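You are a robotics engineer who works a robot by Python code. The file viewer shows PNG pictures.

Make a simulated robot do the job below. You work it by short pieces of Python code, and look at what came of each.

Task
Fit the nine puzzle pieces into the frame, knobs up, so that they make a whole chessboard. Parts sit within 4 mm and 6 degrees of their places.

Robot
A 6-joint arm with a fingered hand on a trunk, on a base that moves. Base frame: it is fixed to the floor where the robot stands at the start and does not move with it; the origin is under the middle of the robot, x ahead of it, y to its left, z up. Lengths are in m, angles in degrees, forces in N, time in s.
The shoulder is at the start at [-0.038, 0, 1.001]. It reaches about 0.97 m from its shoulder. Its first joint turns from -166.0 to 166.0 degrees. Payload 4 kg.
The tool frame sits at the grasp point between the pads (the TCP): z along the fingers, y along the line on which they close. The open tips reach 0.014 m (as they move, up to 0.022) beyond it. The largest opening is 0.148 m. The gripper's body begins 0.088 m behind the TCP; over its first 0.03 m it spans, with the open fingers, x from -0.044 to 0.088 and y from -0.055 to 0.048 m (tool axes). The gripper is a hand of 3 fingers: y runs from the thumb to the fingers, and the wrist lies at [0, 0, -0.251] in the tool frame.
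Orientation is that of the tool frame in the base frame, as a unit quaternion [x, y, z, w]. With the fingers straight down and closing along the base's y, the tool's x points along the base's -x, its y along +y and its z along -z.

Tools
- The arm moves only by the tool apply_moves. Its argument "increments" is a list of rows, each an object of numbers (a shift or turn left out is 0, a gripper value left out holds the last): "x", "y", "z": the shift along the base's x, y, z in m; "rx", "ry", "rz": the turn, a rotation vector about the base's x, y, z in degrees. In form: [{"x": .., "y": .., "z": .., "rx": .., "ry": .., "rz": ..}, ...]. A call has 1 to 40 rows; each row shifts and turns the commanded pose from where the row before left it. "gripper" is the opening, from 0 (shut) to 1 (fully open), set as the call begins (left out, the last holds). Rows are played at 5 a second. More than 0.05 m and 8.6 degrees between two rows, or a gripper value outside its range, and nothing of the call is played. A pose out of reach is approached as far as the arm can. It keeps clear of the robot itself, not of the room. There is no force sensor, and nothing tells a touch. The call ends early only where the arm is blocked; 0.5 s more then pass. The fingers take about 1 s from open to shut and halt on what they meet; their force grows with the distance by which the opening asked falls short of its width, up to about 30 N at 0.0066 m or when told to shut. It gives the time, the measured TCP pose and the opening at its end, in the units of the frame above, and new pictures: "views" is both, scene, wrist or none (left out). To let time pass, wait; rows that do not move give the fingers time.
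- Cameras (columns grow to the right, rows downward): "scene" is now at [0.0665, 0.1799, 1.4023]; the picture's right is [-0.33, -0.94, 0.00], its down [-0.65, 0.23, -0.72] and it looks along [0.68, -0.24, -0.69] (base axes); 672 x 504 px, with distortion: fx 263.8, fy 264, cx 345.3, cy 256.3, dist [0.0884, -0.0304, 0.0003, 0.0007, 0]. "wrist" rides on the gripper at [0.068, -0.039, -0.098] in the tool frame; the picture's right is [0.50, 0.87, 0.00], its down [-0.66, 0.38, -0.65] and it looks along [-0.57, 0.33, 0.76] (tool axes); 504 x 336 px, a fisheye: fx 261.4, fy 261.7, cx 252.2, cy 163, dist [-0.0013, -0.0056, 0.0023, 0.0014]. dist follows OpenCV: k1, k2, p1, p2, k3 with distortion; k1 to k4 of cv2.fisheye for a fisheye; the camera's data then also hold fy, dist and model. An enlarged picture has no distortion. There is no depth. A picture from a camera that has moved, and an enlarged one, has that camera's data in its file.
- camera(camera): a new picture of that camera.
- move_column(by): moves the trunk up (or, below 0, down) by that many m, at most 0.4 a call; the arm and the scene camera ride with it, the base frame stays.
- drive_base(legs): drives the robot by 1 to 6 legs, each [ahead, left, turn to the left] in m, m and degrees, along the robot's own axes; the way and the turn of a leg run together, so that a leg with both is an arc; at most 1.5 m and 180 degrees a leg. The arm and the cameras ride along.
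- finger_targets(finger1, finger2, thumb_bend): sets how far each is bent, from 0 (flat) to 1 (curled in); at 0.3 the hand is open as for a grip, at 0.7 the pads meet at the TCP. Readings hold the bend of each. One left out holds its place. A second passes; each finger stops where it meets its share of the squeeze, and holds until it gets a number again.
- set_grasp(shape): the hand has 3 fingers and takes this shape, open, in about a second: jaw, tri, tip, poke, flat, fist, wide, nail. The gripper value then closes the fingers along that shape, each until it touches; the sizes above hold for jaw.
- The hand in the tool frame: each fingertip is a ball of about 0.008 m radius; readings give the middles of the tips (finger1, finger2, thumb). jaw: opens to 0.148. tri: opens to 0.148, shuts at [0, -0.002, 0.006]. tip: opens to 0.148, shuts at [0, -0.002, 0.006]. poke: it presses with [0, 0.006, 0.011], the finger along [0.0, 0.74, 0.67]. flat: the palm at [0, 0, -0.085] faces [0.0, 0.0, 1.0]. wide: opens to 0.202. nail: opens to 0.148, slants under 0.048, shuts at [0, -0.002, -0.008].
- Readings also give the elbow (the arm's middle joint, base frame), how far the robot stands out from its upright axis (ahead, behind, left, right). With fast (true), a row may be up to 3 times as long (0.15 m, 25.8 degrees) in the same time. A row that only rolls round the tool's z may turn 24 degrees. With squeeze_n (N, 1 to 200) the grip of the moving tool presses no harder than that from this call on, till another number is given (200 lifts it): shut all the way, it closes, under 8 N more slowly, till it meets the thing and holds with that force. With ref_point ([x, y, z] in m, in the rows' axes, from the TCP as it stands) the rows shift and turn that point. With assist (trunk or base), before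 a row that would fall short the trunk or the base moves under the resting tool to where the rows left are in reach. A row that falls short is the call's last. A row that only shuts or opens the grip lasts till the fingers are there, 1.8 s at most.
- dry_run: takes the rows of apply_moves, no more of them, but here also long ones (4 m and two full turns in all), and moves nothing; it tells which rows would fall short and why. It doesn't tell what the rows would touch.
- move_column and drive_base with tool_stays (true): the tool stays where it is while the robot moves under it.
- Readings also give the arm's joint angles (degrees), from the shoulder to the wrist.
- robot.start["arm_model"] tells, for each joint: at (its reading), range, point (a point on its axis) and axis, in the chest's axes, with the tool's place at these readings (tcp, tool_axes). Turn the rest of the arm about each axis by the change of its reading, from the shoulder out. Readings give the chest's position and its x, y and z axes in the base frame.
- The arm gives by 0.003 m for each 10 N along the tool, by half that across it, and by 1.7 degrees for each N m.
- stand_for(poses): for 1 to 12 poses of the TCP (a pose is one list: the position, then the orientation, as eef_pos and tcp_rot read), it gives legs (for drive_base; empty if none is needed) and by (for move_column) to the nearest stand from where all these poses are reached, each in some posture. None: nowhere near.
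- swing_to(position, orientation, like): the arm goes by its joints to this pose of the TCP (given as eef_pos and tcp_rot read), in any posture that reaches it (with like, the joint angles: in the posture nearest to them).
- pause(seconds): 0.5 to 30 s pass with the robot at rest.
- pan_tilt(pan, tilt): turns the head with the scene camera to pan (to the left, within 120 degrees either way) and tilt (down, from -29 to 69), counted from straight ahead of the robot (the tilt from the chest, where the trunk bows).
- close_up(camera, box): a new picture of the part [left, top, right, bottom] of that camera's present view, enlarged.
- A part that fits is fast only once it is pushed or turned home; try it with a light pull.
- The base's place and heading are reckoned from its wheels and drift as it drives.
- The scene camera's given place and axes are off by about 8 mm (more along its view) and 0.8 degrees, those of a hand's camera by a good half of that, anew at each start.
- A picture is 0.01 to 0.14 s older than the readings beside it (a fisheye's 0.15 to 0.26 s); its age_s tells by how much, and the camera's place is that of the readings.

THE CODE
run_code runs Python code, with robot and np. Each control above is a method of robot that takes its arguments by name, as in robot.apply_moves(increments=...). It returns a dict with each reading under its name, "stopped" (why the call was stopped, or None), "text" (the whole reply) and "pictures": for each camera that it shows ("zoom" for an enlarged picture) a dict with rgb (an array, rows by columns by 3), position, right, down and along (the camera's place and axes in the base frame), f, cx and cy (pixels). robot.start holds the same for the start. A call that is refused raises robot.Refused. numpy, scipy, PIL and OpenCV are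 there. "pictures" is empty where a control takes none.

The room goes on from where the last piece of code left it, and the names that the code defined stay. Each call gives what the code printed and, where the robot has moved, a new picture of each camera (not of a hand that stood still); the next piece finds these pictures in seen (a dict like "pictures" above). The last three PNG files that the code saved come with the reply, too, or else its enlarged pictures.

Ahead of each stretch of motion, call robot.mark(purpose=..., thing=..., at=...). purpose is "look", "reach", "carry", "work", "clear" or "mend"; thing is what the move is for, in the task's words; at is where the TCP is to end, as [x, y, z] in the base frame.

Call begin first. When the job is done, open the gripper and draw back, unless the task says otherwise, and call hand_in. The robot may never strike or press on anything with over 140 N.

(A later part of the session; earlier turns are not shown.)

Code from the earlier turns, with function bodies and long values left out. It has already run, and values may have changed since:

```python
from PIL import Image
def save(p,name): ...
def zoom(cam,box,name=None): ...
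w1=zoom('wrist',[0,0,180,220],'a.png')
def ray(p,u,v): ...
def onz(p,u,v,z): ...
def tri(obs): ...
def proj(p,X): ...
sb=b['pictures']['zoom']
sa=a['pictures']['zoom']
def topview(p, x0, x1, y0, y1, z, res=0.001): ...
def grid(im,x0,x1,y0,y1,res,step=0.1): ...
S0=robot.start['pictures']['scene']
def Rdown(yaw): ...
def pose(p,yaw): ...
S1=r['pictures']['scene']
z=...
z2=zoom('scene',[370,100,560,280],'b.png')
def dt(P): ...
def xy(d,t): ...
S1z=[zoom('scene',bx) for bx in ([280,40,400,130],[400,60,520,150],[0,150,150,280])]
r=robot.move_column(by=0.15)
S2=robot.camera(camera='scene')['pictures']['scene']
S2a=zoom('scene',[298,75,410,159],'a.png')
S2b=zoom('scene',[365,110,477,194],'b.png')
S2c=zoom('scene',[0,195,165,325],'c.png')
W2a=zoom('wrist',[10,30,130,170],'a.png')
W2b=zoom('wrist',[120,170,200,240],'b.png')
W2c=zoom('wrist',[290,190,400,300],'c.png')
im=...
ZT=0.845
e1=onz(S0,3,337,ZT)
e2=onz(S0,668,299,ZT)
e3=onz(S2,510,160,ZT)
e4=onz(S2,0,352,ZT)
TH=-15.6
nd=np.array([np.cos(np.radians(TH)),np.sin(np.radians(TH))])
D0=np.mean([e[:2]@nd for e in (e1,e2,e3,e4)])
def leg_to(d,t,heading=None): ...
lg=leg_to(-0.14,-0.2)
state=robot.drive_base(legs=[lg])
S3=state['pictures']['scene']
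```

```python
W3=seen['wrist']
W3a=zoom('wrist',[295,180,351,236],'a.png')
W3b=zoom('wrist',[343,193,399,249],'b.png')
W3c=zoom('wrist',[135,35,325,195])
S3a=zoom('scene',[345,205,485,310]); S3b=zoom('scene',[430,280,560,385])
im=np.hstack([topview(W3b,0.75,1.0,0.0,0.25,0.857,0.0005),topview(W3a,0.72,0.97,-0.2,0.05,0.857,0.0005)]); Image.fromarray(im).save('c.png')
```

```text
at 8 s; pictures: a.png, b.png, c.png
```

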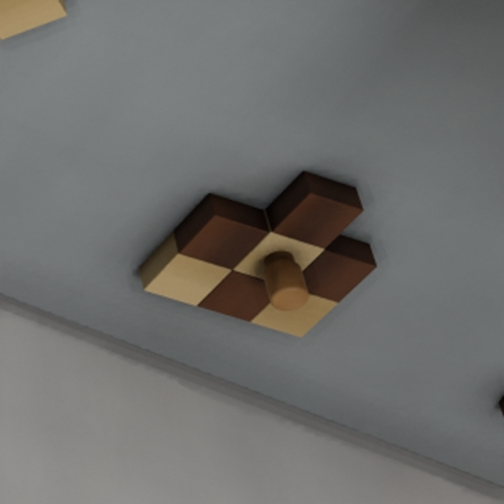

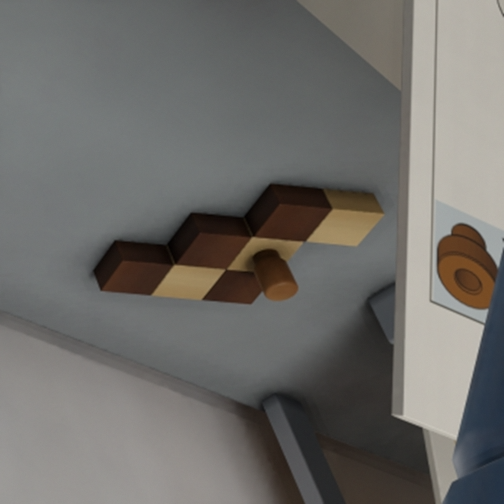

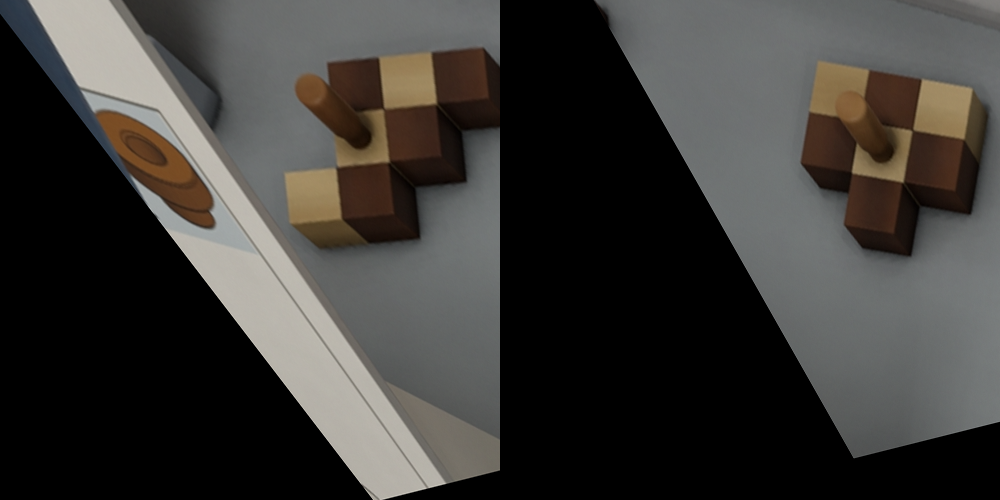

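```python
# upper case = plain, lower case = knob square ; viewed from above
SH=dict(P1=[".LD","Ld.",".LD"],P2=["LDL","DlD",".D."],P3=["..L.",".LdL","LDL."],P4=["LD",".l","LD"],
 P5=["DLD","Ld.","D..","L.."],P6=["D...","LDlD","..DL"],P7=["DL.","Ld.","DLD"],P8=["LD.","Dl.",".DL"],P9=[".DLD",".lD.","LD.."])
def cells(s):
    k=[(r,c) for r,row in enumerate(s) for c,ch in enumerate(row) if ch in 'ld'][0]
    return [(r-k[0],c-k[1],ch.upper()=='L') for r,row in enumerate(s) for c,ch in enumerate(row) if ch!='.']
CELL={n:cells(s) for n,s in SH.items()}
def rot(cs,k): # ccw from above, rows down, cols right
    for _ in range(k%4): cs=[(-c,r,l) for r,c,l in cs]
    return cs
corner={(0,0),(0,1),(1,0),(1,1),(2,0)}
PL={}
for n,cs in CELL.items():
    PL[n]=[]
    for k in range(4):
        rc=rot(cs,k)
        for R in range(8):
            for C in range(8):
                q=[(R+r,C+c,l) for r,c,l in rc]
                if all(0<=r<8 and 0<=c<8 and (r,c) not in corner and ((r+c)%2==0)==l for r,c,l in q):
                    PL[n].append((k,R,C,frozenset((r,c) for r,c,l in q)))
sols=[]
def solve(used,left,cur):
    if not left: sols.append(dict(cur)); return
    f=next((r,c) for r in range(8) for c in range(8) if (r,c) not in used)
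    for n in left:
        for pl in PL[n]:
            if f in pl[3] and not(pl[3]&used): solve(used|pl[3],left-{n},cur+[(n,pl)])
solve(frozenset(corner),frozenset(CELL),[])
print(len(sols))
for s in sols:
    g=[['#']*8 for _ in range(8)]
    for n,(k,R,C,cs) in s.items():
        for r_,c_ in cs: g[r_][c_]=n[1]+('*' if (r_,c_)==(R,C) else '')
    print('\n'.join(' '.join('%-2s'%x for x in row) for row in g)); print({n:v[:3] for n,v in s.items()})
SOL=sols[0]
save(W3c,'a.png'); save(S3a,'b.png'); save(S3b,'c.png')
```

```text
1
#  #  6  6  5  5  5  5 
#  #  6  6* 6  6  5* 5 
#  8  8  7  7  6  3  5 
8  8* 8  7  7* 3  3* 3 
8  1  1  7  7  7  3  3 
4  4  1* 1  9  9  2  3 
4* 1  1  9  9* 2  2* 2 
4  4  9  9  9  2  2  2 
{'P6': (2, 1, 3), 'P5': (3, 1, 6), 'P8': (3, 3, 1), 'P7': (0, 3, 4), 'P3': (1, 3, 6), 'P1': (2, 5, 2), 'P4': (2, 6, 0), 'P9': (2, 6, 4), 'P2': (2, 6, 6)}
at 8 s; pictures: a.png, b.png, c.png
```

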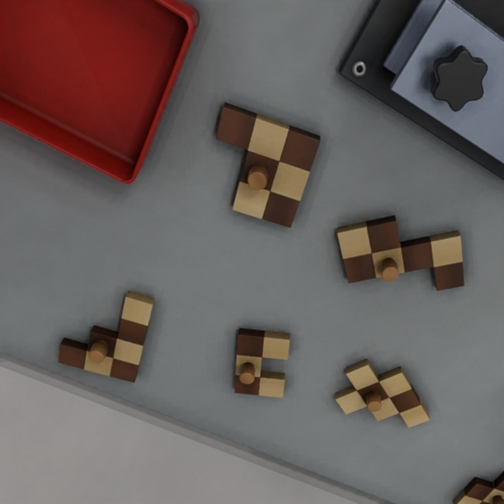

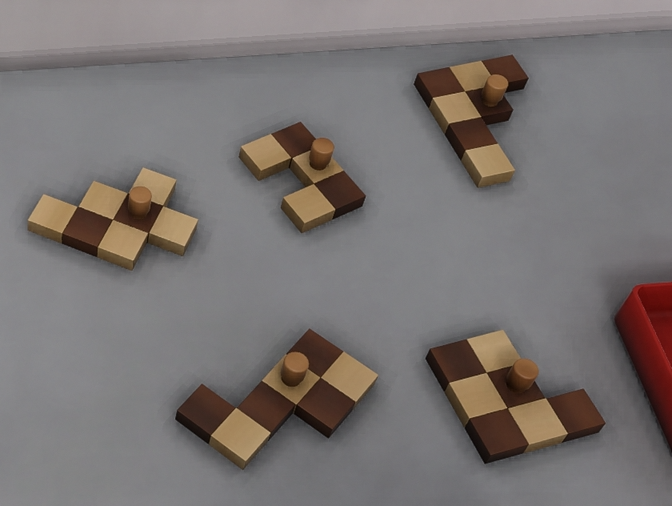

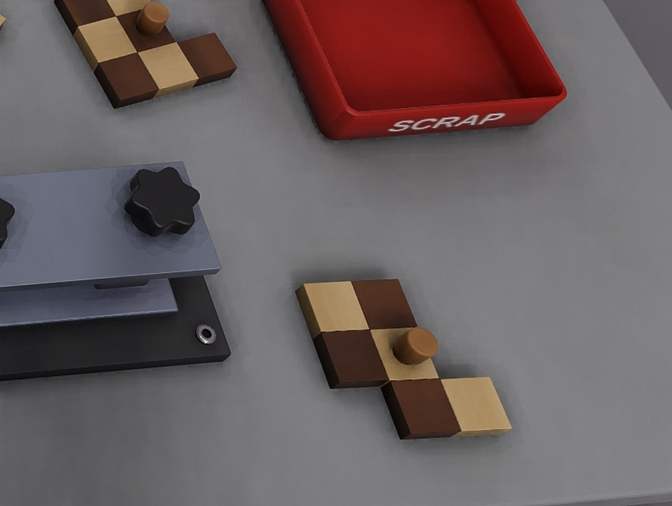

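```python
lib=r'''
import numpy as np, cv2
from scipy.spatial.transform import Rotation as Rot
from scipy.optimize import least_squares
from scipy.ndimage import map_coordinates, gaussian_filter
G=dict(s=0.025,c=0.0005,h=0.012,kr=0.006,kh=0.022)
CAL=dict(wrist=np.zeros(6),scene=np.zeros(6))   # camera-frame shift (m), rotation vector (rad)
def camname(p): return p.get('cam') or ('wrist' if p['rgb'].shape[1]==504 else 'scene')
def Rgiven(p):
    R=np.array([p['right'],p['down'],p['along']],float).T; u,_,v=np.linalg.svd(R); return u@v
def campose(p,cal=None):
    if cal is None: cal=CAL[camname(p)]
    if '_R' not in p: p['_R']=Rgiven(p)
    R=p['_R']; o=np.array(p['position'],float)+R@cal[:3]; R=R@Rot.from_rotvec(cal[3:]).as_matrix()
    return o,R
def cor(p,cal=None):
    o,R=campose(p,cal); q=dict(p); q.update(position=o,right=R[:,0],down=R[:,1],along=R[:,2]); q.pop('_R',None); return q
def pj(p,X,oR=None):
    o,R=oR or campose(p); c=(np.atleast_2d(X)-o)@R
    return np.c_[c[:,0]/c[:,2]*p['f']+p['cx'],c[:,1]/c[:,2]*p['f']+p['cy']]
def PR(q): # pose x,y,z,yaw,tx,ty (deg; tilt about base x,y)
    return (Rot.from_rotvec(np.radians([q[4],q[5],0]))*Rot.from_euler('z',q[3],degrees=True)).as_matrix()
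def W(q,P): return np.atleast_2d(P)@PR(q).T+np.asarray(q[:3])
def segs(cs):
    # each: a,b in grid units, outward normal n, kind, light?
    d={(r,c):l for r,c,l in cs}; out=[]
    for (r,c),l in d.items():
        for dr,dc in((0,1),(1,0),(0,-1),(-1,0)):
            n=np.array([dc,-dr],float); t=np.array([-n[1],n[0]]); m=np.array([c,-r])+n/2
            if (r+dr,c+dc) in d:
                if l: out.append((m,t,n,'in',l))
            else: out.append((m,t,n,'out',l))
    return out
def model(cs,ns=9):
    rows=[]
    for m,t,n,k,l in segs(cs):
        for a in np.linspace(-0.38,0.38,ns):
            g=m+t*a; rows.append([g[0],g[1],t[0],t[1],n[0],n[1],k=='out',l,0])
    return np.array(rows,float)
def mpts(M,g=None):
    g=g or G
    P=np.c_[M[:,0:2]*g['s']-M[:,4:6]*M[:,6:7]*g['c'],-M[:,8]*g['h']]
    return P
def knob_hides(P,oloc,g=G,pad=0.0015,at=(0,0)):
    hid=np.zeros(len(P),bool)
    for z in np.linspace(0,g['kh']+pad,14):
        lam=(z-P[:,2])/(oloc[2]-P[:,2]); Q=P[:,:2]+(oloc[:2]-P[:,:2])*lam[:,None]-at
        hid|=np.hypot(Q[:,0],Q[:,1])<g['kr']+pad
    return hid
def fimg(p):
    if '_f' not in p: p['_f']=gaussian_filter(p['rgb'].astype(np.float32),(0.7,0.7,0))
    return p['_f']
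def wood(c):
    c=np.asarray(c); R,Gc,B=c[...,0],c[...,1],c[...,2]
    w=(R>B*1.22+2)&(R>Gc*1.02)
    return w, w&(Gc>0.70*R)&(R>55), w&(Gc<0.72*R)
def measure(p,q,M,rng=0.003,knobs=((0,0),),sides=False,extra=None):
    o,R=campose(p); Rq=PR(q); P=mpts(M); ol=Rq.T@(o-q[:3])
    ok=np.ones(len(P),bool)
    for k in knobs: ok&=~knob_hides(P,ol,at=np.array(k))
    facing=((ol[:2]-P[:,:2])*M[:,4:6]).sum(1)/np.linalg.norm(ol-P,axis=1)
    if not sides: ok&=~((M[:,6]>0)&(facing>-0.01))
    Pw=W(q,P)
    ok&=((Pw-o)@R[:,2])>0.02
    if extra is not None: ok&=extra(Pw,o)
    T=np.c_[M[:,2:4],np.zeros(len(M))]@Rq.T; N=np.c_[M[:,4:6],np.zeros(len(M))]@Rq.T
    u=pj(p,Pw); ut=pj(p,Pw+T*1e-3)-u; un=pj(p,Pw+N*1e-3)-u
    t=ut/np.linalg.norm(ut,axis=1)[:,None]; n=np.c_[t[:,1],-t[:,0]]; sc=(n*un).sum(1); n*=np.sign(sc)[:,None]; sc=np.abs(sc)*1000 # px per m
    im=fimg(p); H,Wd=im.shape[:2]; res=[]
    for i in np.where(ok)[0]:
        L=max(rng*sc[i],2.0); 
        if L>80: continue
        ss=np.arange(-L-5,L+5.01,0.5); wd=min(np.linalg.norm(ut[i])*1.0,4)
        pts=u[i]+ss[:,None,None]*n[i]+np.linspace(-wd,wd,5)[None,:,None]*t[i]
        if pts[...,0].min()<1 or pts[...,1].min()<1 or pts[...,0].max()>Wd-2 or pts[...,1].max()>H-2: continue
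        pr=np.stack([map_coordinates(im[...,k],[pts[...,1],pts[...,0]],order=1).mean(1) for k in range(3)],1)
        gr=np.linalg.norm(pr[2:]-pr[:-2],axis=1); gr=np.r_[0,gr,0]
        best=None
        for j in range(9,len(ss)-9):
            if gr[j]>=gr[j-1] and gr[j]>gr[j+1] and gr[j]>3:
                ci=pr[j-8:j-5].mean(0); co=pr[j+6:j+9].mean(0); wi,li,di=wood(ci); wo,lo,do=wood(co)
                if M[i,6]==0: good=li and wo and co[1]<0.72*ci[1]
                elif facing[i]>0: good=(li if M[i,7] else di) and wo and co[0]<ci[0]
                else: good=(li if M[i,7] else di) and (not wo) and not(co[2]>1.3*co[0] and co[2]>co[1]*1.08)
                if good:
                    s_=gr[j]/(1+(ss[j]/L)**2)
                    if best is None or s_>best[0]: best=(s_,j,ci,co)
        if best is None: continue
        _,j,ci,co=best; dv=co-ci; a=(pr[j-6:j+7]-ci)@dv/(dv@dv)
        x=ss[j+6]+0.25-np.clip(a,-0.1,1.1).sum()*0.5
        res.append([i,*(u[i]+x*n[i]),*n[i],sc[i]])
    return np.array(res).reshape(-1,6)
def resid(p,q,M,ob,g=None,oR=None):
    if len(ob)==0: return np.zeros(0)
    i=ob[:,0].astype(int); u=pj(p,W(q,mpts(M[i],g)),oR)
    return ((u-ob[:,1:3])*ob[:,3:5]).sum(1)
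def fit(ps,q,M,free=(0,1,3),rngs=(0.006,0.003,0.0015,0.001),**kw):
    if isinstance(ps,dict): ps=[ps]
    q=np.array(list(q)+[0]*(6-len(q)),float); free=list(free); scl=np.array([1e-3]*3+[1.]*3)[free]
    for rg in rngs:
        obs=[measure(p,q,M,rg,**kw) for p in ps]
        if sum(len(o) for o in obs)<8: return q,dict(n=0,rms=9,obs=obs)
        def f(x):
            qq=q.copy(); qq[free]+=x*scl
            return np.concatenate([resid(p,qq,M,ob) for p,ob in zip(ps,obs)])
        sol=least_squares(f,np.zeros(len(free)),loss='cauchy' if rg<0.002 else 'soft_l1',f_scale=0.6 if rg<0.002 else 1.5)
        q[free]+=sol.x*scl
    r=sol.fun; inl=np.abs(r)<1.5
    J=sol.jac; 
    try: sd=np.sqrt(np.diag(np.linalg.inv(J.T@J)))*max(r[inl].std(),0.3)
    except Exception: sd=np.full(len(free),99.)
    return q,dict(n=int(inl.sum()),nall=len(r),rms=round(float(r[inl].std()),2),sd=sd.round(3),obs=obs)
def draw(p,items,scale=1.5):
    im=cv2.resize(p['rgb'],None,fx=scale,fy=scale,interpolation=cv2.INTER_CUBIC)
    for q,M,ob in items:
        for x,y in pj(p,W(q,mpts(M))):
            if abs(x)<3000 and abs(y)<3000: cv2.circle(im,(int((x+.5)*scale),int((y+.5)*scale)),1,(255,0,0),-1)
        if ob is not None:
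            for x,y in ob[:,1:3]: cv2.circle(im,(int((x+.5)*scale),int((y+.5)*scale)),1,(0,255,0),-1)
    return im
'''
open('lib.py','w').write(lib); exec(lib)
MOD={n:model(cs) for n,cs in CELL.items()}
ZP=0.857
def init(p,knob,other,cell):  # pixel of knob foot and of the middle of another square (r,c)
    a=onz(cor(p),*knob,ZP); b=onz(cor(p),*other,ZP); v=b-a
    return np.array([a[0],a[1],ZP,np.degrees(np.arctan2(v[1],v[0])-np.arctan2(-cell[0],cell[1])),0,0])
I=dict(P3=init(S3a,(140,212),(50,212),(1,-2)),P4=init(S3a,(320,166),(308,206),(1,-1)),P5=init(S3a,(490,103),(490,162),(2,-1)),
 P6=init(S3a,(293,382),(202,405),(-1,-2)),P7=init(S3a,(517,387),(578,408),(1,1)),P8=init(S3b,(405,353),(478,404),(1,1)),
 P2=init(W3a,(278,258),(188,280),(-1,1)),P9=init(W3b,(265,254),(130,277),(-1,2)))
Q={};items=[]
for n,q in I.items():
    p={'P8':S3b,'P2':W3a,'P9':W3b}.get(n,S3a)
    Q[n],inf=fit(p,q,MOD[n]); print(n,Q[n],dt(Q[n]),{k:v for k,v in inf.items() if k!='obs'})
    q2,inf2=fit(p,Q[n],MOD[n],free=(0,1,2,3),rngs=(0.002,0.001)); print('   ',q2,inf2['rms'],inf2.get('sd'))
    if p is S3a: items.append((Q[n],MOD[n],inf['obs'][0]))
Image.fromarray(draw(S3a,items)).save('a.png')
```

```text
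P3 [  0.7452  -0.3482   0.857  223.4951   0.       0.    ] [ 0.424 -0.135] {'n': 97, 'nall': 116, 'rms': 0.63, 'sd': array([0.139, 0.121, 0.198])}
    [  0.7299  -0.3399   0.879  222.9728   0.       0.    ] 0.17 [0.493 0.264 0.706 0.064]
P4 [  0.7396  -0.4825   0.857  277.0852   0.       0.    ] [ 0.455 -0.266] {'n': 72, 'nall': 75, 'rms': 0.64, 'sd': array([0.216, 0.197, 0.457])}
    [  0.726   -0.471    0.8765 276.7989   0.       0.    ] 0.15 [0.774 0.663 1.125 0.085]
P5 [  0.7475  -0.6269   0.857  263.7622   0.       0.    ] [ 0.501 -0.403] {'n': 96, 'nall': 111, 'rms': 0.5, 'sd': array([0.108, 0.088, 0.132])}
    [  0.7354  -0.6132   0.8743 263.6196   0.       0.    ] 0.17 [0.52  0.609 0.756 0.063]
P6 [  0.5946  -0.3837   0.857  -63.5615   0.       0.    ] [ 0.289 -0.21 ] {'n': 85, 'nall': 105, 'rms': 0.69, 'sd': array([0.122, 0.175, 0.226])}
    [  0.5828  -0.372    0.8817 -63.2993   0.       0.    ] 0.19 [0.25  0.238 0.542 0.043]
P7 [  0.5406  -0.5097   0.857  -95.2314   0.       0.    ] [ 0.27  -0.346] {'n': 92, 'nall': 115, 'rms': 0.79, 'sd': array([0.182, 0.158, 0.253])}
    [  0.5314  -0.4941   0.8817 -94.6623   0.       0.    ] 0.21 [0.29  0.482 0.754 0.057]
P8 [   0.3306   -0.5245    0.857  -107.6621    0.        0.    ] [ 0.072 -0.416] {'n': 39, 'nall': 99, 'rms': 0.32, 'sd': array([0.057, 0.043, 0.093])}
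    [   0.3282   -0.5043    0.8869 -107.702     0.        0.    ] 0.19 [0.053 0.395 0.586 0.05 ]
P2 [  0.8966  -0.1403   0.857  -99.9613   0.       0.    ] [0.514 0.106] {'n': 41, 'nall': 82, 'rms': 0.24, 'sd': array([0.039, 0.063, 0.082])}
    [   0.8637   -0.1623    0.8849 -100.0183    0.        0.    ] 0.19 [0.454 0.313 0.394 0.051]
P9 [  0.9335   0.0695   0.857  -84.5693   0.       0.    ] [0.493 0.318] {'n': 47, 'nall': 88, 'rms': 0.3, 'sd': array([0.067, 0.061, 0.118])}
    [  0.8986   0.0367   0.8847 -84.4468   0.       0.    ] 0.16 [0.493 0.491 0.403 0.05 ]
at 8 s; pictures: a.png
```

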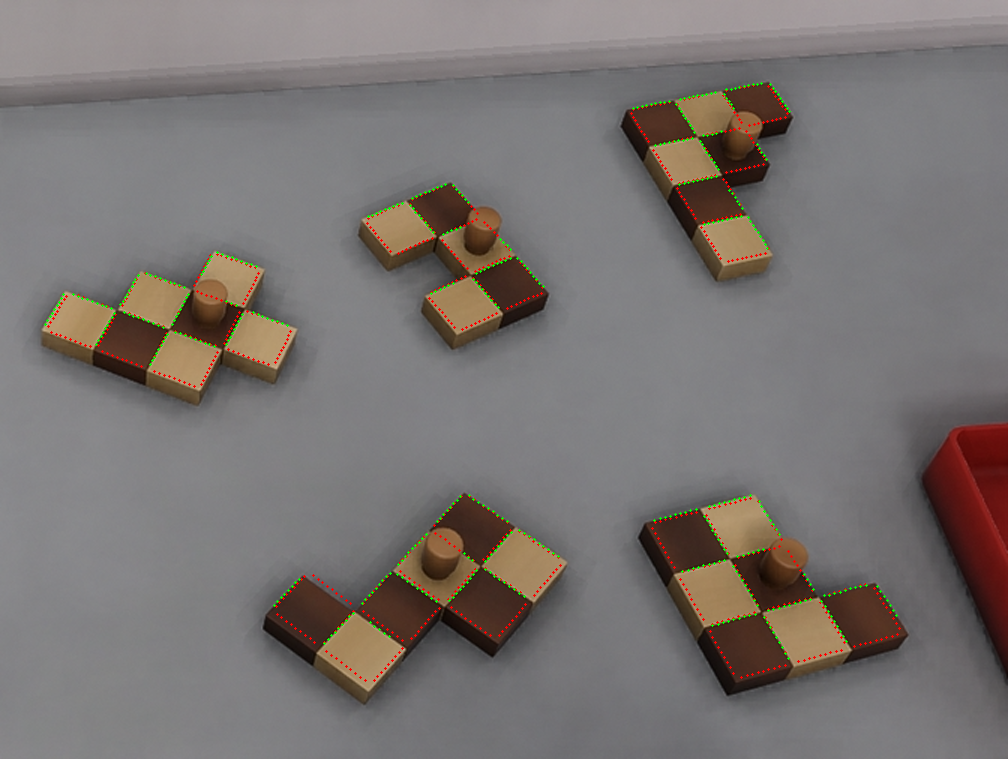

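```python
lib2=r'''
OBS=[]   # dict(p,name,M,ob,stand,grp)
def grpkey(p): return (camname(p),)+tuple(np.round(p['position'],4))+tuple(np.round(p['along'],4))
def search(p,q,M,R=0.03,st=0.006,**kw):
    # coarse shift search by colour agreement of the squares
    o,Rc=campose(p); im=fimg(p); best=None
    return q
def colour_search(p,q,cs,R=0.03,st=0.002,yaws=(0,)):
    im=fimg(p); H,Wd=im.shape[:2]; w,l,d=wood(im); s=G['s']
    P=np.array([[(c+a)*s,(-r+b)*s,0] for r,c,_ in cs for a in(-.33,0,.33) for b in(-.33,0,.33)]); L=np.repeat([x[2] for x in cs],9)
    best=(-1,None); oR=campose(p); gs=np.arange(-R,R+1e-9,st); DX,DY=[a.ravel() for a in np.meshgrid(gs,gs)]
    for dy in yaws:
        qq=np.array(q,float); qq[3]+=dy; Pw=W(qq,P)
        A=(Pw[None]+np.c_[DX,DY,0*DX][:,None]).reshape(-1,3); u=np.round(pj(p,A,oR)).astype(int)
        ins=(u[:,0]>=0)&(u[:,1]>=0)&(u[:,0]<Wd)&(u[:,1]<H); u[~ins]=0
        LL=np.tile(L,len(DX)); sc=(np.where(LL,l[u[:,1],u[:,0]],d[u[:,1],u[:,0]])&ins).reshape(len(DX),-1).mean(1)
        m=sc.max()
        if m>best[0]:
            k=sc>=m-0.01; qq[0]+=DX[k].mean(); qq[1]+=DY[k].mean(); best=(m,qq)
    return best[1],best[0]
def observe(p,name,q,stand,R=0.03,minn=25,store=True,yaws=(0,),free=(0,1,2,3),cs=None,M=None):
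    cs=cs or CELL[name]; M=MOD[name] if M is None else M
    q,sc=colour_search(p,q,cs,R,yaws=yaws)
    if sc<0.45: return None,dict(sc=sc)
    q,inf=fit(p,q,M,rngs=(0.005,0.003))
    q,inf=fit(p,q,M,free=free,rngs=(0.003,0.0015,0.001))
    inf['sc']=round(float(sc),2)
    if inf['n']<minn or inf['rms']>0.6: return None,inf
    ob=inf['obs'][0]; ob=ob[np.abs(resid(p,q,M,ob))<1.2]
    if store: OBS.append(dict(p=p,name=name,M=M,ob=ob,stand=stand,grp=grpkey(p)))
    return q,inf
def short(inf): return {k:v for k,v in inf.items() if k!='obs'}
def bundle(obs,Q,fixstand=0,sig_t=0.0004,sig_r=0.1,verbose=True,freeg=('s','c')):
    global ZP
    names=sorted({o['name'] for o in obs}); stands=sorted({o['stand'] for o in obs}-{fixstand}); grps=list({o['grp']:1 for o in obs})
    idx={};x0=[]
    def add(k,v): idx[k]=slice(len(x0),len(x0)+len(v)); x0.extend(v)
    add('g',[G[k]*1000 for k in freeg]); add('z',[ZP*1000]); add('zf',[0.])
    for c in CAL: add(c,list(CAL[c][:3]*1000)+list(np.degrees(CAL[c][3:])))
    for n in names: add(n,[Q[n][0]*1000,Q[n][1]*1000,Q[n][3]])
    for s_ in stands: add(('st',s_),[0,0,0])
    for g_ in grps: add(g_,[0]*6)
    def getq(x,n,st):
        v=x[idx[n]]; q=np.array([v[0]/1000,v[1]/1000,(x[idx['z']][0]+(x[idx['zf']][0] if n.startswith('F') else 0))/1000,v[2],0,0])
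        if st!=fixstand:
            w=x[idx[('st',st)]]; a=np.radians(w[2]); c0=np.array([0.5,0]); q[:2]=np.array([[np.cos(a),-np.sin(a)],[np.sin(a),np.cos(a)]])@(q[:2]-c0)+c0+w[:2]/1000; q[3]+=w[2]
        return q
    def f(x):
        g=dict(G); g.update({k:v/1000 for k,v in zip(freeg,x[idx['g']])}); out=[]
        for o in obs:
            v=x[idx[camname(o['p'])]]+x[idx[o['grp']]]; oR=campose(o['p'],np.r_[v[:3]/1000,np.radians(v[3:])])
            out.append(resid(o['p'],getq(x,o['name'],o['stand']),o['M'],o['ob'],g,oR)/0.6)
        out.append(x[idx['wrist']]/np.array([3,3,4,.35,.35,.35])); out.append(x[idx['scene']]/np.array([5,5,8,.6,.6,.6])); out.append(x[idx['zf']]/5)
        for s_ in stands: out.append(x[idx[('st',s_)]]/np.array([30,30,2]))
        for g_ in grps: out.append(x[idx[g_]]/np.array([sig_t*1000]*3+[sig_r]*3))
        return np.concatenate(out)
    sol=least_squares(f,np.array(x0,float),method='lm'); x=sol.x; sd=np.sqrt(np.diag(np.linalg.inv(sol.jac.T@sol.jac)))
    if verbose:
        print('rms px',(sol.fun.std()*0.6).round(3))
        for k in ['g','z','zf','wrist','scene']+[('st',s_) for s_ in stands]: print(k,x[idx[k]].round(2),'+-',sd[idx[k]].round(2))
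        if verbose>1:
            for g_ in grps: print(g_[:4],x[idx[g_]].round(2))
    def apply():
        global ZP
        G.update({k:v/1000 for k,v in zip(freeg,x[idx['g']])}); ZP=x[idx['z']][0]/1000
        for c in CAL: v=x[idx[c]]; CAL[c]=np.r_[v[:3]/1000,np.radians(v[3:])]
        for n in names: Q[n]=getq(x,n,fixstand)
    return apply,(lambda n,st:getq(x,n,st))
'''
open('lib2.py','w').write(lib2); exec(lib2)
G['s']=0.026
Q['P1']=init(S2c,(545,116),(585,130),(1,1))
CELL['F']=[(0,0,True),(0,1,False),(1,0,False),(1,1,True),(2,0,True)]; MOD['F']=model(CELL['F'])
Q['F']=init(S2c,(121,191),(117,251),(2,0))
views=[(S1z[0],0),(S1z[1],0),(S1z[2],0),(S2a,0),(S2b,0),(S2c,0),(sb,0),(sa,0),(w1,0),(W2a,0),(W2b,0),(S3a,1),(S3b,1),(W3a,1),(W3b,1),(W3c,1)]
for vi,(p,st) in enumerate(views):
    for n in Q:
        if n=='F': continue
        u=pj(p,Q[n][:3])[0]
        if 0<u[0]<p['rgb'].shape[1] and 0<u[1]<p['rgb'].shape[0]:
            q,inf=observe(p,n,Q[n],st)
            print(vi,n,q,short(inf))
ap,gq=bundle(OBS,Q,fixstand=1,verbose=2)
```

```text
0 P3 [  0.7501  -0.3431   0.8481 223.3018   0.       0.    ] {'n': 104, 'nall': 105, 'rms': 0.26, 'sd': array([0.751, 0.504, 0.542, 0.072]), 'sc': 0.98}
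0 P4 [  0.7514  -0.4832   0.8432 276.9717   0.       0.    ] {'n': 38, 'nall': 38, 'rms': 0.27, 'sd': array([2.643, 2.504, 1.969, 0.301]), 'sc': 0.51}
0 P5 None {'sc': np.float64(0.2698412698412698)}
0 P6 [  0.601   -0.3808   0.8472 -63.062    0.       0.    ] {'n': 109, 'nall': 109, 'rms': 0.3, 'sd': array([0.629, 0.6  , 0.58 , 0.052]), 'sc': 0.95}
1 P7 None {'sc': np.float64(0.12698412698412698)}
1 P8 [   0.335    -0.5193    0.8521 -106.876     0.        0.    ] {'n': 98, 'nall': 98, 'rms': 0.3, 'sd': array([0.37 , 0.829, 0.622, 0.063]), 'sc': 0.96}
2 P1 [   0.7437    0.3457    0.8502 -107.9617    0.        0.    ] {'n': 85, 'nall': 85, 'rms': 0.33, 'sd': array([1.229, 0.308, 0.881, 0.086]), 'sc': 0.98}
3 P3 [  0.7478  -0.3424   0.8483 223.2806   0.       0.    ] {'n': 109, 'nall': 109, 'rms': 0.23, 'sd': array([0.811, 0.532, 0.735, 0.07 ]), 'sc': 0.98}
3 P4 [  0.7488  -0.482    0.8425 277.3592   0.       0.    ] {'n': 75, 'nall': 75, 'rms': 0.28, 'sd': array([1.585, 1.368, 1.447, 0.098]), 'sc': 0.93}
3 P5 [  0.7654  -0.6361   0.8351 264.2434   0.       0.    ] {'n': 107, 'nall': 107, 'rms': 0.3, 'sd': array([0.966, 1.034, 0.889, 0.082]), 'sc': 0.98}
3 P6 [  0.5979  -0.3795   0.8474 -63.0661   0.       0.    ] {'n': 112, 'nall': 112, 'rms': 0.28, 'sd': array([0.615, 0.57 , 0.716, 0.053]), 'sc': 0.97}
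3 P7 None {'sc': np.float64(0.3968253968253968)}
4 P7 None {'sc': np.float64(0.4444444444444444)}
4 P8 [   0.3324   -0.5185    0.8521 -107.1013    0.        0.    ] {'n': 97, 'nall': 97, 'rms': 0.19, 'sd': array([0.385, 0.824, 0.797, 0.063]), 'sc': 0.96}
5 P1 [   0.7421    0.3467    0.849  -107.7287    0.        0.    ] {'n': 88, 'nall': 88, 'rms': 0.22, 'sd': array([1.111, 0.277, 1.017, 0.08 ]), 'sc': 0.98}
6 P3 [  0.7515  -0.3461   0.8483 223.4125   0.       0.    ] {'n': 107, 'nall': 107, 'rms': 0.23, 'sd': array([1.573, 1.145, 1.241, 0.157]), 'sc': 0.98}
6 P4 [  0.7558  -0.4899   0.8407 276.8282   0.       0.    ] {'n': 51, 'nall': 53, 'rms': 0.42, 'sd': array([6.526, 6.088, 5.148, 0.558]), 'sc': 0.69}
6 P5 None {'sc': np.float64(0.12698412698412698)}
6 P6 [  0.5975  -0.38     0.8514 -63.0876   0.       0.    ] {'n': 81, 'nall': 81, 'rms': 0.26, 'sd': array([1.611, 1.718, 1.655, 0.154]), 'sc': 0.81}
6 P7 [  0.551   -0.5155   0.8448 -94.2919   0.       0.    ] {'n': 69, 'nall': 70, 'rms': 0.31, 'sd': array([1.983, 2.74 , 2.2  , 0.29 ]), 'sc': 0.67}
6 P8 [   0.3326   -0.5183    0.8565 -106.9387    0.        0.    ] {'n': 96, 'nall': 97, 'rms': 0.28, 'sd': array([0.587, 1.534, 1.178, 0.108]), 'sc': 0.96}
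7 P1 [   0.7442    0.3447    0.8487 -107.8949    0.        0.    ] {'n': 86, 'nall': 86, 'rms': 0.3, 'sd': array([1.492, 0.363, 1.187, 0.124]), 'sc': 1.0}
8 P3 None {'sc': np.float64(0.20634920634920634)}
8 P4 [  0.7682  -0.4854   0.8566 275.8908   0.       0.    ] {'n': 46, 'nall': 48, 'rms': 0.56, 'sd': array([15.401,  8.096,  9.176,  0.975]), 'sc': 0.82}
8 P5 [  0.7646  -0.6228   0.8652 264.3562   0.       0.    ] {'n': 75, 'nall': 76, 'rms': 0.49, 'sd': array([4.646, 3.893, 2.905, 0.409]), 'sc': 0.86}
8 P6 None {'sc': np.float64(0.15873015873015872)}
8 P7 [  0.5549  -0.5059   0.8644 -94.3615   0.       0.    ] {'n': 97, 'nall': 98, 'rms': 0.35, 'sd': array([1.173, 1.179, 1.18 , 0.205]), 'sc': 0.87}
8 P8 [   0.3432   -0.5188    0.8657 -107.4381    0.        0.    ] {'n': 99, 'nall': 99, 'rms': 0.24, 'sd': array([0.161, 0.485, 0.464, 0.07 ]), 'sc': 0.94}
9 P3 [  0.7555  -0.3425   0.8649 223.5581   0.       0.    ] {'n': 91, 'nall': 91, 'rms': 0.28, 'sd': array([1.431, 0.353, 1.295, 0.187]), 'sc': 0.87}
9 P4 None {'sc': np.float64(0.022222222222222223)}
9 P5 [  0.7598  -0.6223   0.8665 264.0824   0.       0.    ] {'n': 100, 'nall': 101, 'rms': 0.25, 'sd': array([0.873, 0.714, 0.782, 0.079]), 'sc': 0.97}
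9 P6 None {'sc': np.float64(0.3333333333333333)}
9 P7 [  0.5495  -0.505    0.8662 -94.33     0.       0.    ] {'n': 115, 'nall': 115, 'rms': 0.19, 'sd': array([0.434, 0.432, 0.645, 0.074]), 'sc': 1.0}
10 P2 [  0.8736  -0.1379   0.8712 -99.4984   0.       0.    ] {'n': 50, 'nall': 50, 'rms': 0.14, 'sd': array([1.72 , 0.112, 1.242, 0.143]), 'sc': 0.57}
11 P3 [  0.7476  -0.3503   0.8524 222.9691   0.       0.    ] {'n': 117, 'nall': 117, 'rms': 0.17, 'sd': array([0.515, 0.276, 0.737, 0.064]), 'sc': 1.0}
11 P4 [  0.7438  -0.4868   0.8497 276.7998   0.       0.    ] {'n': 75, 'nall': 75, 'rms': 0.15, 'sd': array([0.797, 0.683, 1.158, 0.084]), 'sc': 0.96}
11 P5 [  0.7534  -0.6347   0.8475 263.606    0.       0.    ] {'n': 111, 'nall': 111, 'rms': 0.17, 'sd': array([0.537, 0.629, 0.781, 0.062]), 'sc': 1.0}
11 P6 [  0.5946  -0.3838   0.8553 -63.2978   0.       0.    ] {'n': 119, 'nall': 119, 'rms': 0.18, 'sd': array([0.26 , 0.247, 0.563, 0.043]), 'sc': 0.98}
11 P7 [  0.5412  -0.5108   0.8553 -94.6681   0.       0.    ] {'n': 118, 'nall': 118, 'rms': 0.21, 'sd': array([0.3  , 0.499, 0.781, 0.058]), 'sc': 1.0}
12 P7 [  0.5409  -0.5101   0.8567 -94.6921   0.       0.    ] {'n': 85, 'nall': 85, 'rms': 0.18, 'sd': array([0.37 , 0.643, 1.   , 0.078]), 'sc': 0.87}
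12 P8 [   0.3299   -0.5214    0.8606 -107.7047    0.        0.    ] {'n': 102, 'nall': 102, 'rms': 0.19, 'sd': array([0.055, 0.414, 0.613, 0.051]), 'sc': 0.94}
13 P2 [   0.8839   -0.1481    0.8665 -100.0149    0.        0.    ] {'n': 107, 'nall': 107, 'rms': 0.19, 'sd': array([0.473, 0.327, 0.411, 0.051]), 'sc': 0.95}
14 P9 [  0.9202   0.0588   0.8664 -84.4453   0.       0.    ] {'n': 114, 'nall': 114, 'rms': 0.15, 'sd': array([0.509, 0.507, 0.417, 0.05 ]), 'sc': 0.95}
15 P3 [  0.7583  -0.3503   0.8641 223.098    0.       0.    ] {'n': 112, 'nall': 112, 'rms': 0.18, 'sd': array([0.764, 0.328, 0.871, 0.095]), 'sc': 1.0}
15 P4 [  0.7505  -0.4857   0.8667 276.5218   0.       0.    ] {'n': 87, 'nall': 102, 'rms': 0.31, 'sd': array([0.904, 0.127, 1.07 , 0.113]), 'sc': 0.98}
15 P5 [  0.7592  -0.6302   0.8665 263.2112   0.       0.    ] {'n': 108, 'nall': 113, 'rms': 0.25, 'sd': array([0.693, 0.204, 0.799, 0.08 ]), 'sc': 1.0}
15 P6 [  0.605   -0.385    0.8657 -63.2315   0.       0.    ] {'n': 132, 'nall': 136, 'rms': 0.3, 'sd': array([0.244, 0.155, 0.474, 0.064]), 'sc': 0.98}
15 P7 [  0.5521  -0.5115   0.8653 -94.8468   0.       0.    ] {'n': 128, 'nall': 129, 'rms': 0.25, 'sd': array([0.241, 0.04 , 0.57 , 0.071]), 'sc': 1.0}
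15 P2 None {'sc': np.float64(0.4126984126984127)}
rms px 0.243
g [26.05  0.47] +- [0.06 0.02]
z [865.76] +- [2.55]
zf [0.] +- [5.]
wrist [-4.59 -2.16 -3.23  0.08  0.06 -0.15] +- [1.53 1.68 2.37 0.06 0.14 0.16]
scene [ 7.3  -2.17 -5.2   0.78 -0.33 -0.23] +- [1.52 1.4  1.8  0.05 0.12 0.17]
('st', 0) [-2.6   5.27  0.42] +- [1.2  1.15 0.08]
('scene', np.float64(0.0332), np.float64(0.1671), np.float64(1.3747)) [ 0.19  0.51 -0.01  0.03  0.01  0.  ]
('scene', np.float64(0.0193), np.float64(0.1671), np.float64(1.5269)) [-0.3  -0.27  0.11 -0.01  0.02 -0.02]
('scene', np.float64(0.0665), np.float64(0.1799), np.float64(1.4023)) [ 0.09 -0.02 -0.38 -0.03 -0.    0.02]
('wrist', np.float64(0.2415), np.float64(-0.1929), np.float64(1.1905)) [ 1.   -0.77 -0.86  0.11 -0.03  0.09]
('wrist', np.float64(0.2391), np.float64(-0.1933), np.float64(1.3402)) [-1.33  0.56  1.38 -0.    0.04  0.02]
('scene', np.float64(0.2874), np.float64(-0.079), np.float64(1.5394)) [ 0.07 -0.23  0.26  0.02 -0.04 -0.01]
('wrist', np.float64(0.3632), np.float64(-0.5125), np.float64(1.3392)) [ 0.25  0.17 -0.55 -0.11 -0.   -0.12]
at 8 s; pictures: none, as the robot has not moved
```

```python
ap(); G['s']=0.026; G['c']=0.0005
for n in Q: print(n,Q[n],dt(Q[n]))
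def localq(p,n,q0=None):
    q,inf=fit(p,Q[n] if q0 is None else q0,MOD[n],free=(0,1,2,3),rngs=(0.004,0.002,0.001)); return q
def ring(r,z,n=40): a=np.linspace(0,2*np.pi,n); return np.c_[r*np.cos(a),r*np.sin(a),np.full(n,z)]
def overlay(p,curves,box,scale=4):
    l,t,r_,b_=box; im=cv2.resize(p['rgb'][t:b_,l:r_],None,fx=scale,fy=scale,interpolation=cv2.INTER_CUBIC)
    for P,col in curves:
        u=(pj(p,P)-[l,t]+.5)*scale; cv2.polylines(im,[np.round(u*8).astype(np.int32)],False,col,1,cv2.LINE_AA,3)
    return im
def outline(cs,z,c=None):
    c=G['c'] if c is None else c; out=[]
    for m,t,n,k,l in segs(cs):
        if k=='out': out.append(np.c_[np.array([m-t/2,m+t/2])*G['s']-n*c,[z,z]])
    return out
ims=[]
for p,n,bx in ((W3a,'P2',(130,150,390,350)),(W3b,'P9',(130,150,390,350))):
    q=localq(p,n)
    cv=[(W(q,ring(0.006,0)),(255,0,0)),(W(q,ring(0.0065,0.02)),(0,255,0)),(W(q,ring(0.0065,0.025)),(0,255,255))]+[(W(q,o),(255,255,0)) for o in outline(CELL[n],-0.012)]
    ims.append(overlay(p,cv,bx))
Image.fromarray(ims[0]).save('a.png');Image.fromarray(ims[1]).save('b.png')
print('wall/table',[dt(onz(cor(S3a),*uv,ZP-0.012)) for uv in [(5,71),(660,32)]],[dt(onz(cor(W3c),*uv,ZP-0.012)) for uv in [(5,370),(380,500)]])
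print('edge',[dt(onz(cor(S3),*uv,ZP-0.012)) for uv in [(2,438),(300,406),(615,381)]])
zz=zoom('scene',[130,130,260,290],'c.png')
```

```text
P3 [  0.7552  -0.355    0.8658 223.3365   0.       0.    ] [ 0.436 -0.139]
P4 [  0.7505  -0.4899   0.8658 276.7479   0.       0.    ] [ 0.467 -0.27 ]
P5 [  0.7601  -0.6356   0.8658 263.7319   0.       0.    ] [ 0.516 -0.408]
P6 [  0.6029  -0.3898   0.8658 -62.8586   0.       0.    ] [ 0.298 -0.213]
P7 [  0.5502  -0.5169   0.8658 -94.5456   0.       0.    ] [ 0.282 -0.35 ]
P8 [   0.3393   -0.5305    0.8658 -107.6626    0.        0.    ] [ 0.082 -0.42 ]
P2 [  0.8824  -0.1505   0.8658 -99.6874   0.       0.    ] [0.503 0.092]
P9 [  0.9173   0.0568   0.8658 -84.0313   0.       0.    ] [0.481 0.301]
P1 [   0.7462    0.3335    0.8658 -107.5098    0.        0.    ] [0.242 0.522]
F [  0.8673   0.6046   0.857  254.3848   0.       0.    ] [0.285 0.816]
wall/table [array([ 0.587, -0.062]), array([ 0.584, -0.569])] [array([ 0.607, -0.486]), array([ 0.591, -0.024])]
edge [array([0.015, 0.707]), array([0.012, 0.09 ]), array([ 0.011, -0.637])]
at 8 s; pictures: a.png, b.png, c.png
```

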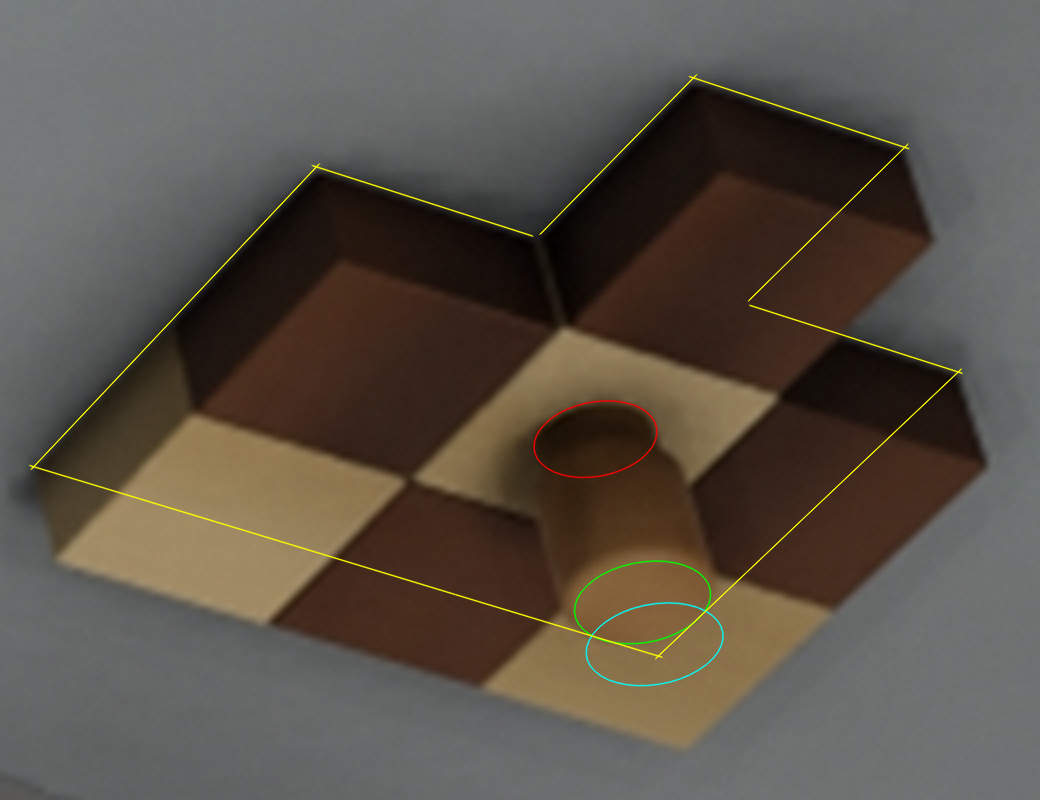

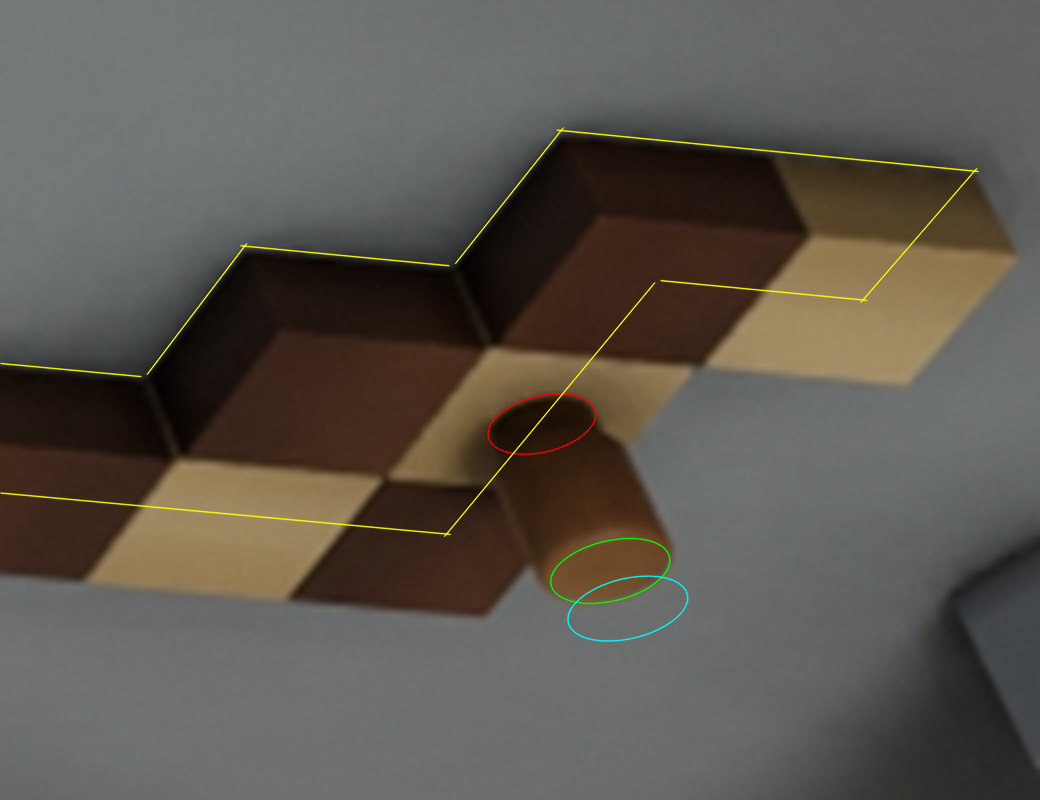

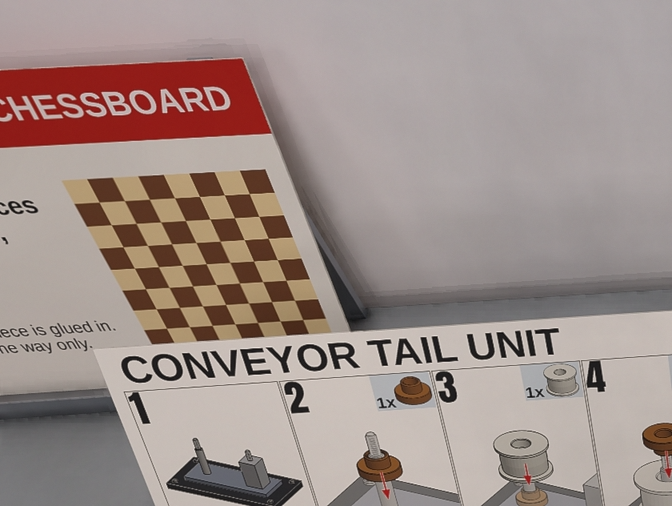

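```python
G.update(h=0.012,kr=0.007,kh=0.020)
print('wall foot',[dt(onz(cor(z2),*uv,0)) for uv in [(5,288),(120,248)]])
for uvs in ([(S0,395,157),(S2,284,80),(S1,271,0)],[(S0,231,162),(S2,105,122),(S1,37,47)],[(S0,258,110),(S2,99,37)]):
    X,e=tri([(cor(p),u,v) for p,u,v in uvs]); print(X,dt(X),e)
X,e=tri([(cor(S3),325,229),(cor(S0),395,157)]);print(X,dt(X),e)
X,e=tri([(cor(S3),165,146),(cor(S0),258,110)]);print('sign top right',X,dt(X),e)
print('sign base',dt(onz(cor(W3b),369,298,ZP)),dt(onz(cor(W3b),385,343,ZP)),'leg',dt(onz(cor(W3b),275,397,ZP-0.012)))
# arm bulk: rings round the tool axis in the start picture
p=cor(S0); im=cv2.resize(S0['rgb'][0:320,400:672],None,fx=3,fy=3,interpolation=cv2.INTER_CUBIC)
for h,rr in ((0.1,0.05),(0.17,0.05),(0.251,0.05),(0.251,0.07)):
    u=(proj(p,ring(rr,0)+[0.3096,-0.1546,1.0933+h])-[400,0]+.5)*3; cv2.polylines(im,[u.astype(np.int32)],False,(255,255,0),1)
Image.fromarray(im).save('a.png')
def tool(st=None):
    st=st or state; return np.array(st['eef_pos']),Rot.from_quat(st['tcp_rot'])
def yaw_of(R): m=R.as_matrix(); return np.degrees(np.arctan2(m[1,1],m[0,1]))-90
p0,R0=tool(); print(yaw_of(R0))
for yaw in (-15,-45):
    tg=Q['P5'][:3]+[0,0,0.018]; d=tg-p0
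    print(robot.dry_run(increments=[dict(x=d[0],y=d[1],z=d[2]+0.1,rz=yaw+15.9),dict(z=-0.1)])['text'])
```

```text
wall foot [array([ 0.591, -0.271]), array([ 0.588, -0.564])]
[ 0.662  -0.1699  1.1225] [0.296 0.014] [0.0011, 0.0003, 0.0008]
[0.7812 0.2284 1.1177] [0.304 0.43 ] [0.0018, 0.0017, 0.0005]
[1.0095 0.1261 1.1688] [0.551 0.393] [0.0011, 0.0011]
[ 0.671  -0.1787  1.1172] [0.307 0.008] [0.0034, 0.0034]
sign top right [1.0496 0.1228 1.1556] [0.591 0.401] [0.0039, 0.0039]
sign base [0.48 0.37] [0.502 0.409] leg [0.576 0.422]
-15.871100740177638
every row is in reach
fingertips at the last pose, as now bent (base frame): [[0.702, -0.577, 0.879], [0.839, -0.614, 0.879], [0.739, -0.715, 0.879]]
every row is in reach
fingertips at the last pose, as now bent (base frame): [[0.738, -0.556, 0.879], [0.839, -0.657, 0.879], [0.702, -0.693, 0.879]]
at 8 s; pictures: scene, wrist, a.png
```

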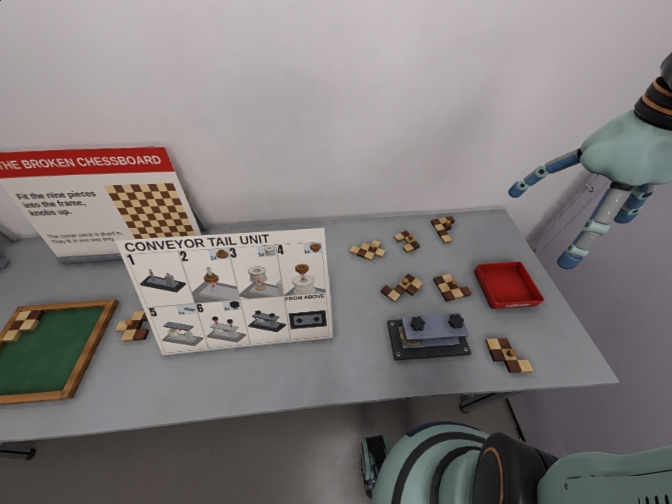

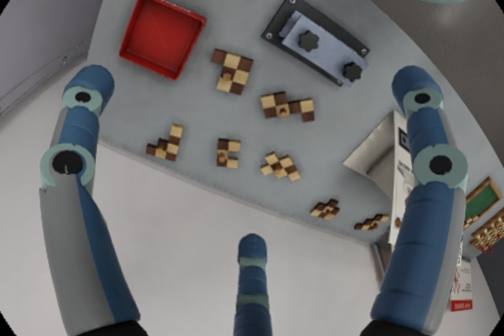

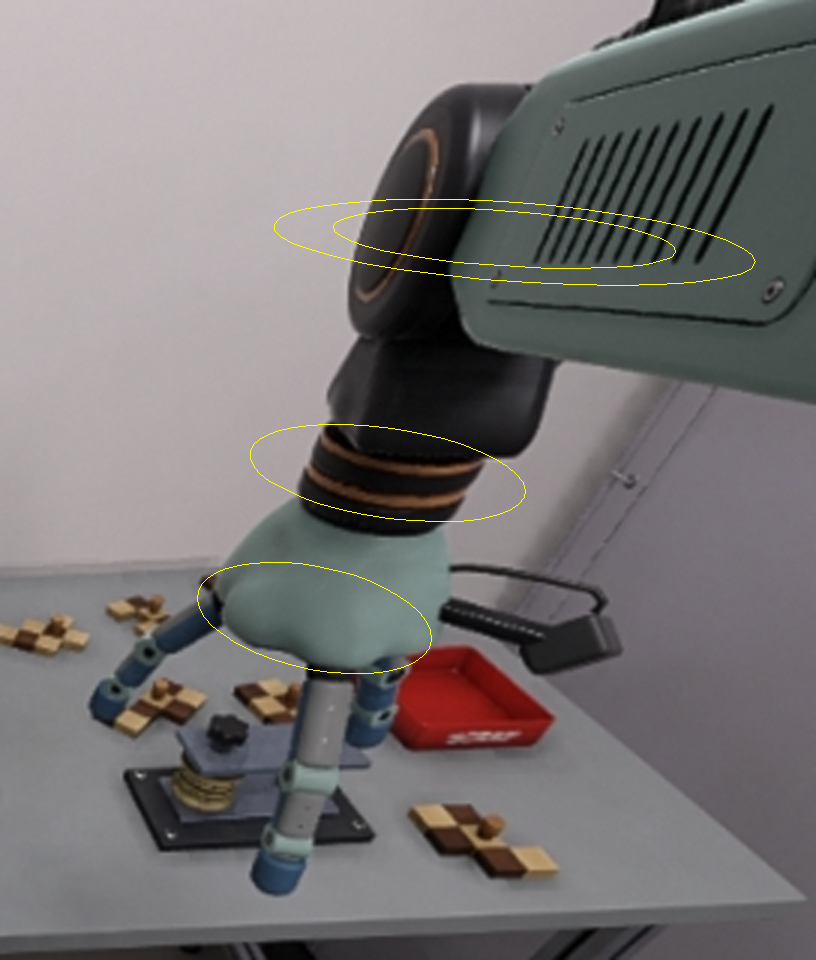

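```python
lib3=r'''
def wrap(a): return (a+180)%360-180
def plan(pts,dyaw=0,vmax=0.045,wmax=8.0,blend=0.04,yaw_win=(0,1),tilt=(0,0),nmin=1,ease=True):
    # pts: way points (first = here); corners rounded; eased rows
    pts=[np.array(p,float) for p in pts]; P=[pts[0]]
    for i in range(1,len(pts)-1):
        a,b,c=pts[i-1:i+2]; la=np.linalg.norm(b-a); lc=np.linalg.norm(c-b); k=min(blend,la/2,lc/2)
        p0=b+(a-b)/la*k; p2=b+(c-b)/lc*k
        P+=[(1-t)**2*p0+2*t*(1-t)*b+t*t*p2 for t in np.linspace(0,1,12)]
    P.append(pts[-1]); P=np.array(P); L=np.r_[0,np.cumsum(np.linalg.norm(np.diff(P,axis=0),axis=1))]+np.arange(len(P))*1e-9
    for n in range(nmin,200):
        w=np.ones(n)
        if ease and n>=3:
            w[0]=w[-1]=0.45
            if n>=6: w[0]=0.35; w[-1]=0.25; w[1]=0.75; w[-2]=0.6
        u=np.r_[0,np.cumsum(w)]/w.sum()
        X=np.c_[[np.interp(u*L[-1],L,P[:,k]) for k in range(3)]].T
        f=np.clip((u-yaw_win[0])/(yaw_win[1]-yaw_win[0]),0,1); dX=np.diff(X,axis=0); df=np.diff(f)
        if np.linalg.norm(dX,axis=1).max()<=vmax and np.abs(df*dyaw).max()<=wmax: break
    return [dict(x=float(d[0]),y=float(d[1]),z=float(d[2]),rx=float(tilt[0]*k),ry=float(tilt[1]*k),rz=float(dyaw*k)) for d,k in zip(dX,df)]
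def brief(s):
    print('t',s['time'],'pos',s['eef_pos'],'yaw %.1f'%yaw_of(Rot.from_quat(s['tcp_rot'])),'tilt',(np.degrees(Rot.from_quat(s['tcp_rot']).as_matrix()[:2,2])).round(2),'open',s['opening'],'joints',s['joint angles'],'chest',s['chest position'],'stopped',s['stopped'])
def run(rows,grip=None,**kw):
    global state
    rows=[dict(r) for r in rows]
    if grip is not None: rows[0]['gripper']=float(grip)
    assert len(rows)<=40,len(rows)
    state=robot.apply_moves(increments=rows,**kw); brief(state)
    extra=[l for l in state['text'].split('\n') if l.split(':')[0] not in ('time','eef_pos','tcp_rot','opening','shape','bend','fingertips','joint angles','elbow','trunk travel left (down, up)','robot x, y, heading','stands out','chest position','chest axes','head pan, tilt')]
    if extra: print('EXTRA',extra)
    return state
def full(cam):
    return robot.camera(camera=cam)['pictures'][cam]
def zoom_on(cam,Pw,fullp=None,pad=8,name=None):
    f=fullp or full(cam); u=proj(cor(f),Pw); H,Wd=f['rgb'].shape[:2]
    l,t=u.min(0)-pad; r,b=u.max(0)+pad
    box=[int(max(l,0)),int(max(t,0)),int(min(r,Wd)),int(min(b,H))]
    p=zoom(cam,box,name); p['cam']=cam; return p
def hull(n,q): return W(q,np.vstack(outline(CELL[n],0)))
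'''
open('lib3.py','w').write(lib3); exec(lib3)
p0,R0=tool()
hv=Q['P5'][:3]+[0,0,0.085]
rows=plan([p0,hv+[0,0,0.09],hv],blend=0.09); print(len(rows), robot.dry_run(increments=rows)['text'])
robot.mark(purpose='reach',thing='puzzle piece (long L)',at=[float(x) for x in Q['P5'][:3]+[0,0,0.02]])
run(rows,grip=0.22); print(state['fingertips'],state['bend'])
wf=full('wrist'); z=zoom_on('wrist',hull('P5',Q['P5']),wf)
q,inf=observe(z,'P5',Q['P5'],1); print(q,Q['P5'],short(inf))
Image.fromarray(draw(z,[(q,MOD['P5'],inf['obs'][0])])).save('a.png')
```

```text
13 every row is in reach
fingertips at the last pose, as now bent (base frame): [[0.703, -0.577, 0.946], [0.839, -0.615, 0.946], [0.738, -0.714, 0.946]]
Traceback (most recent call last):
  File "code20", line 47, in <module>
    run(rows,grip=0.22); print(state['fingertips'],state['bend'])
    ~~~^^^^^^^^^^^^^^^^
Refused: a row must be an object with the names that the interface gives
at 8 s; pictures: scene, wrist
```

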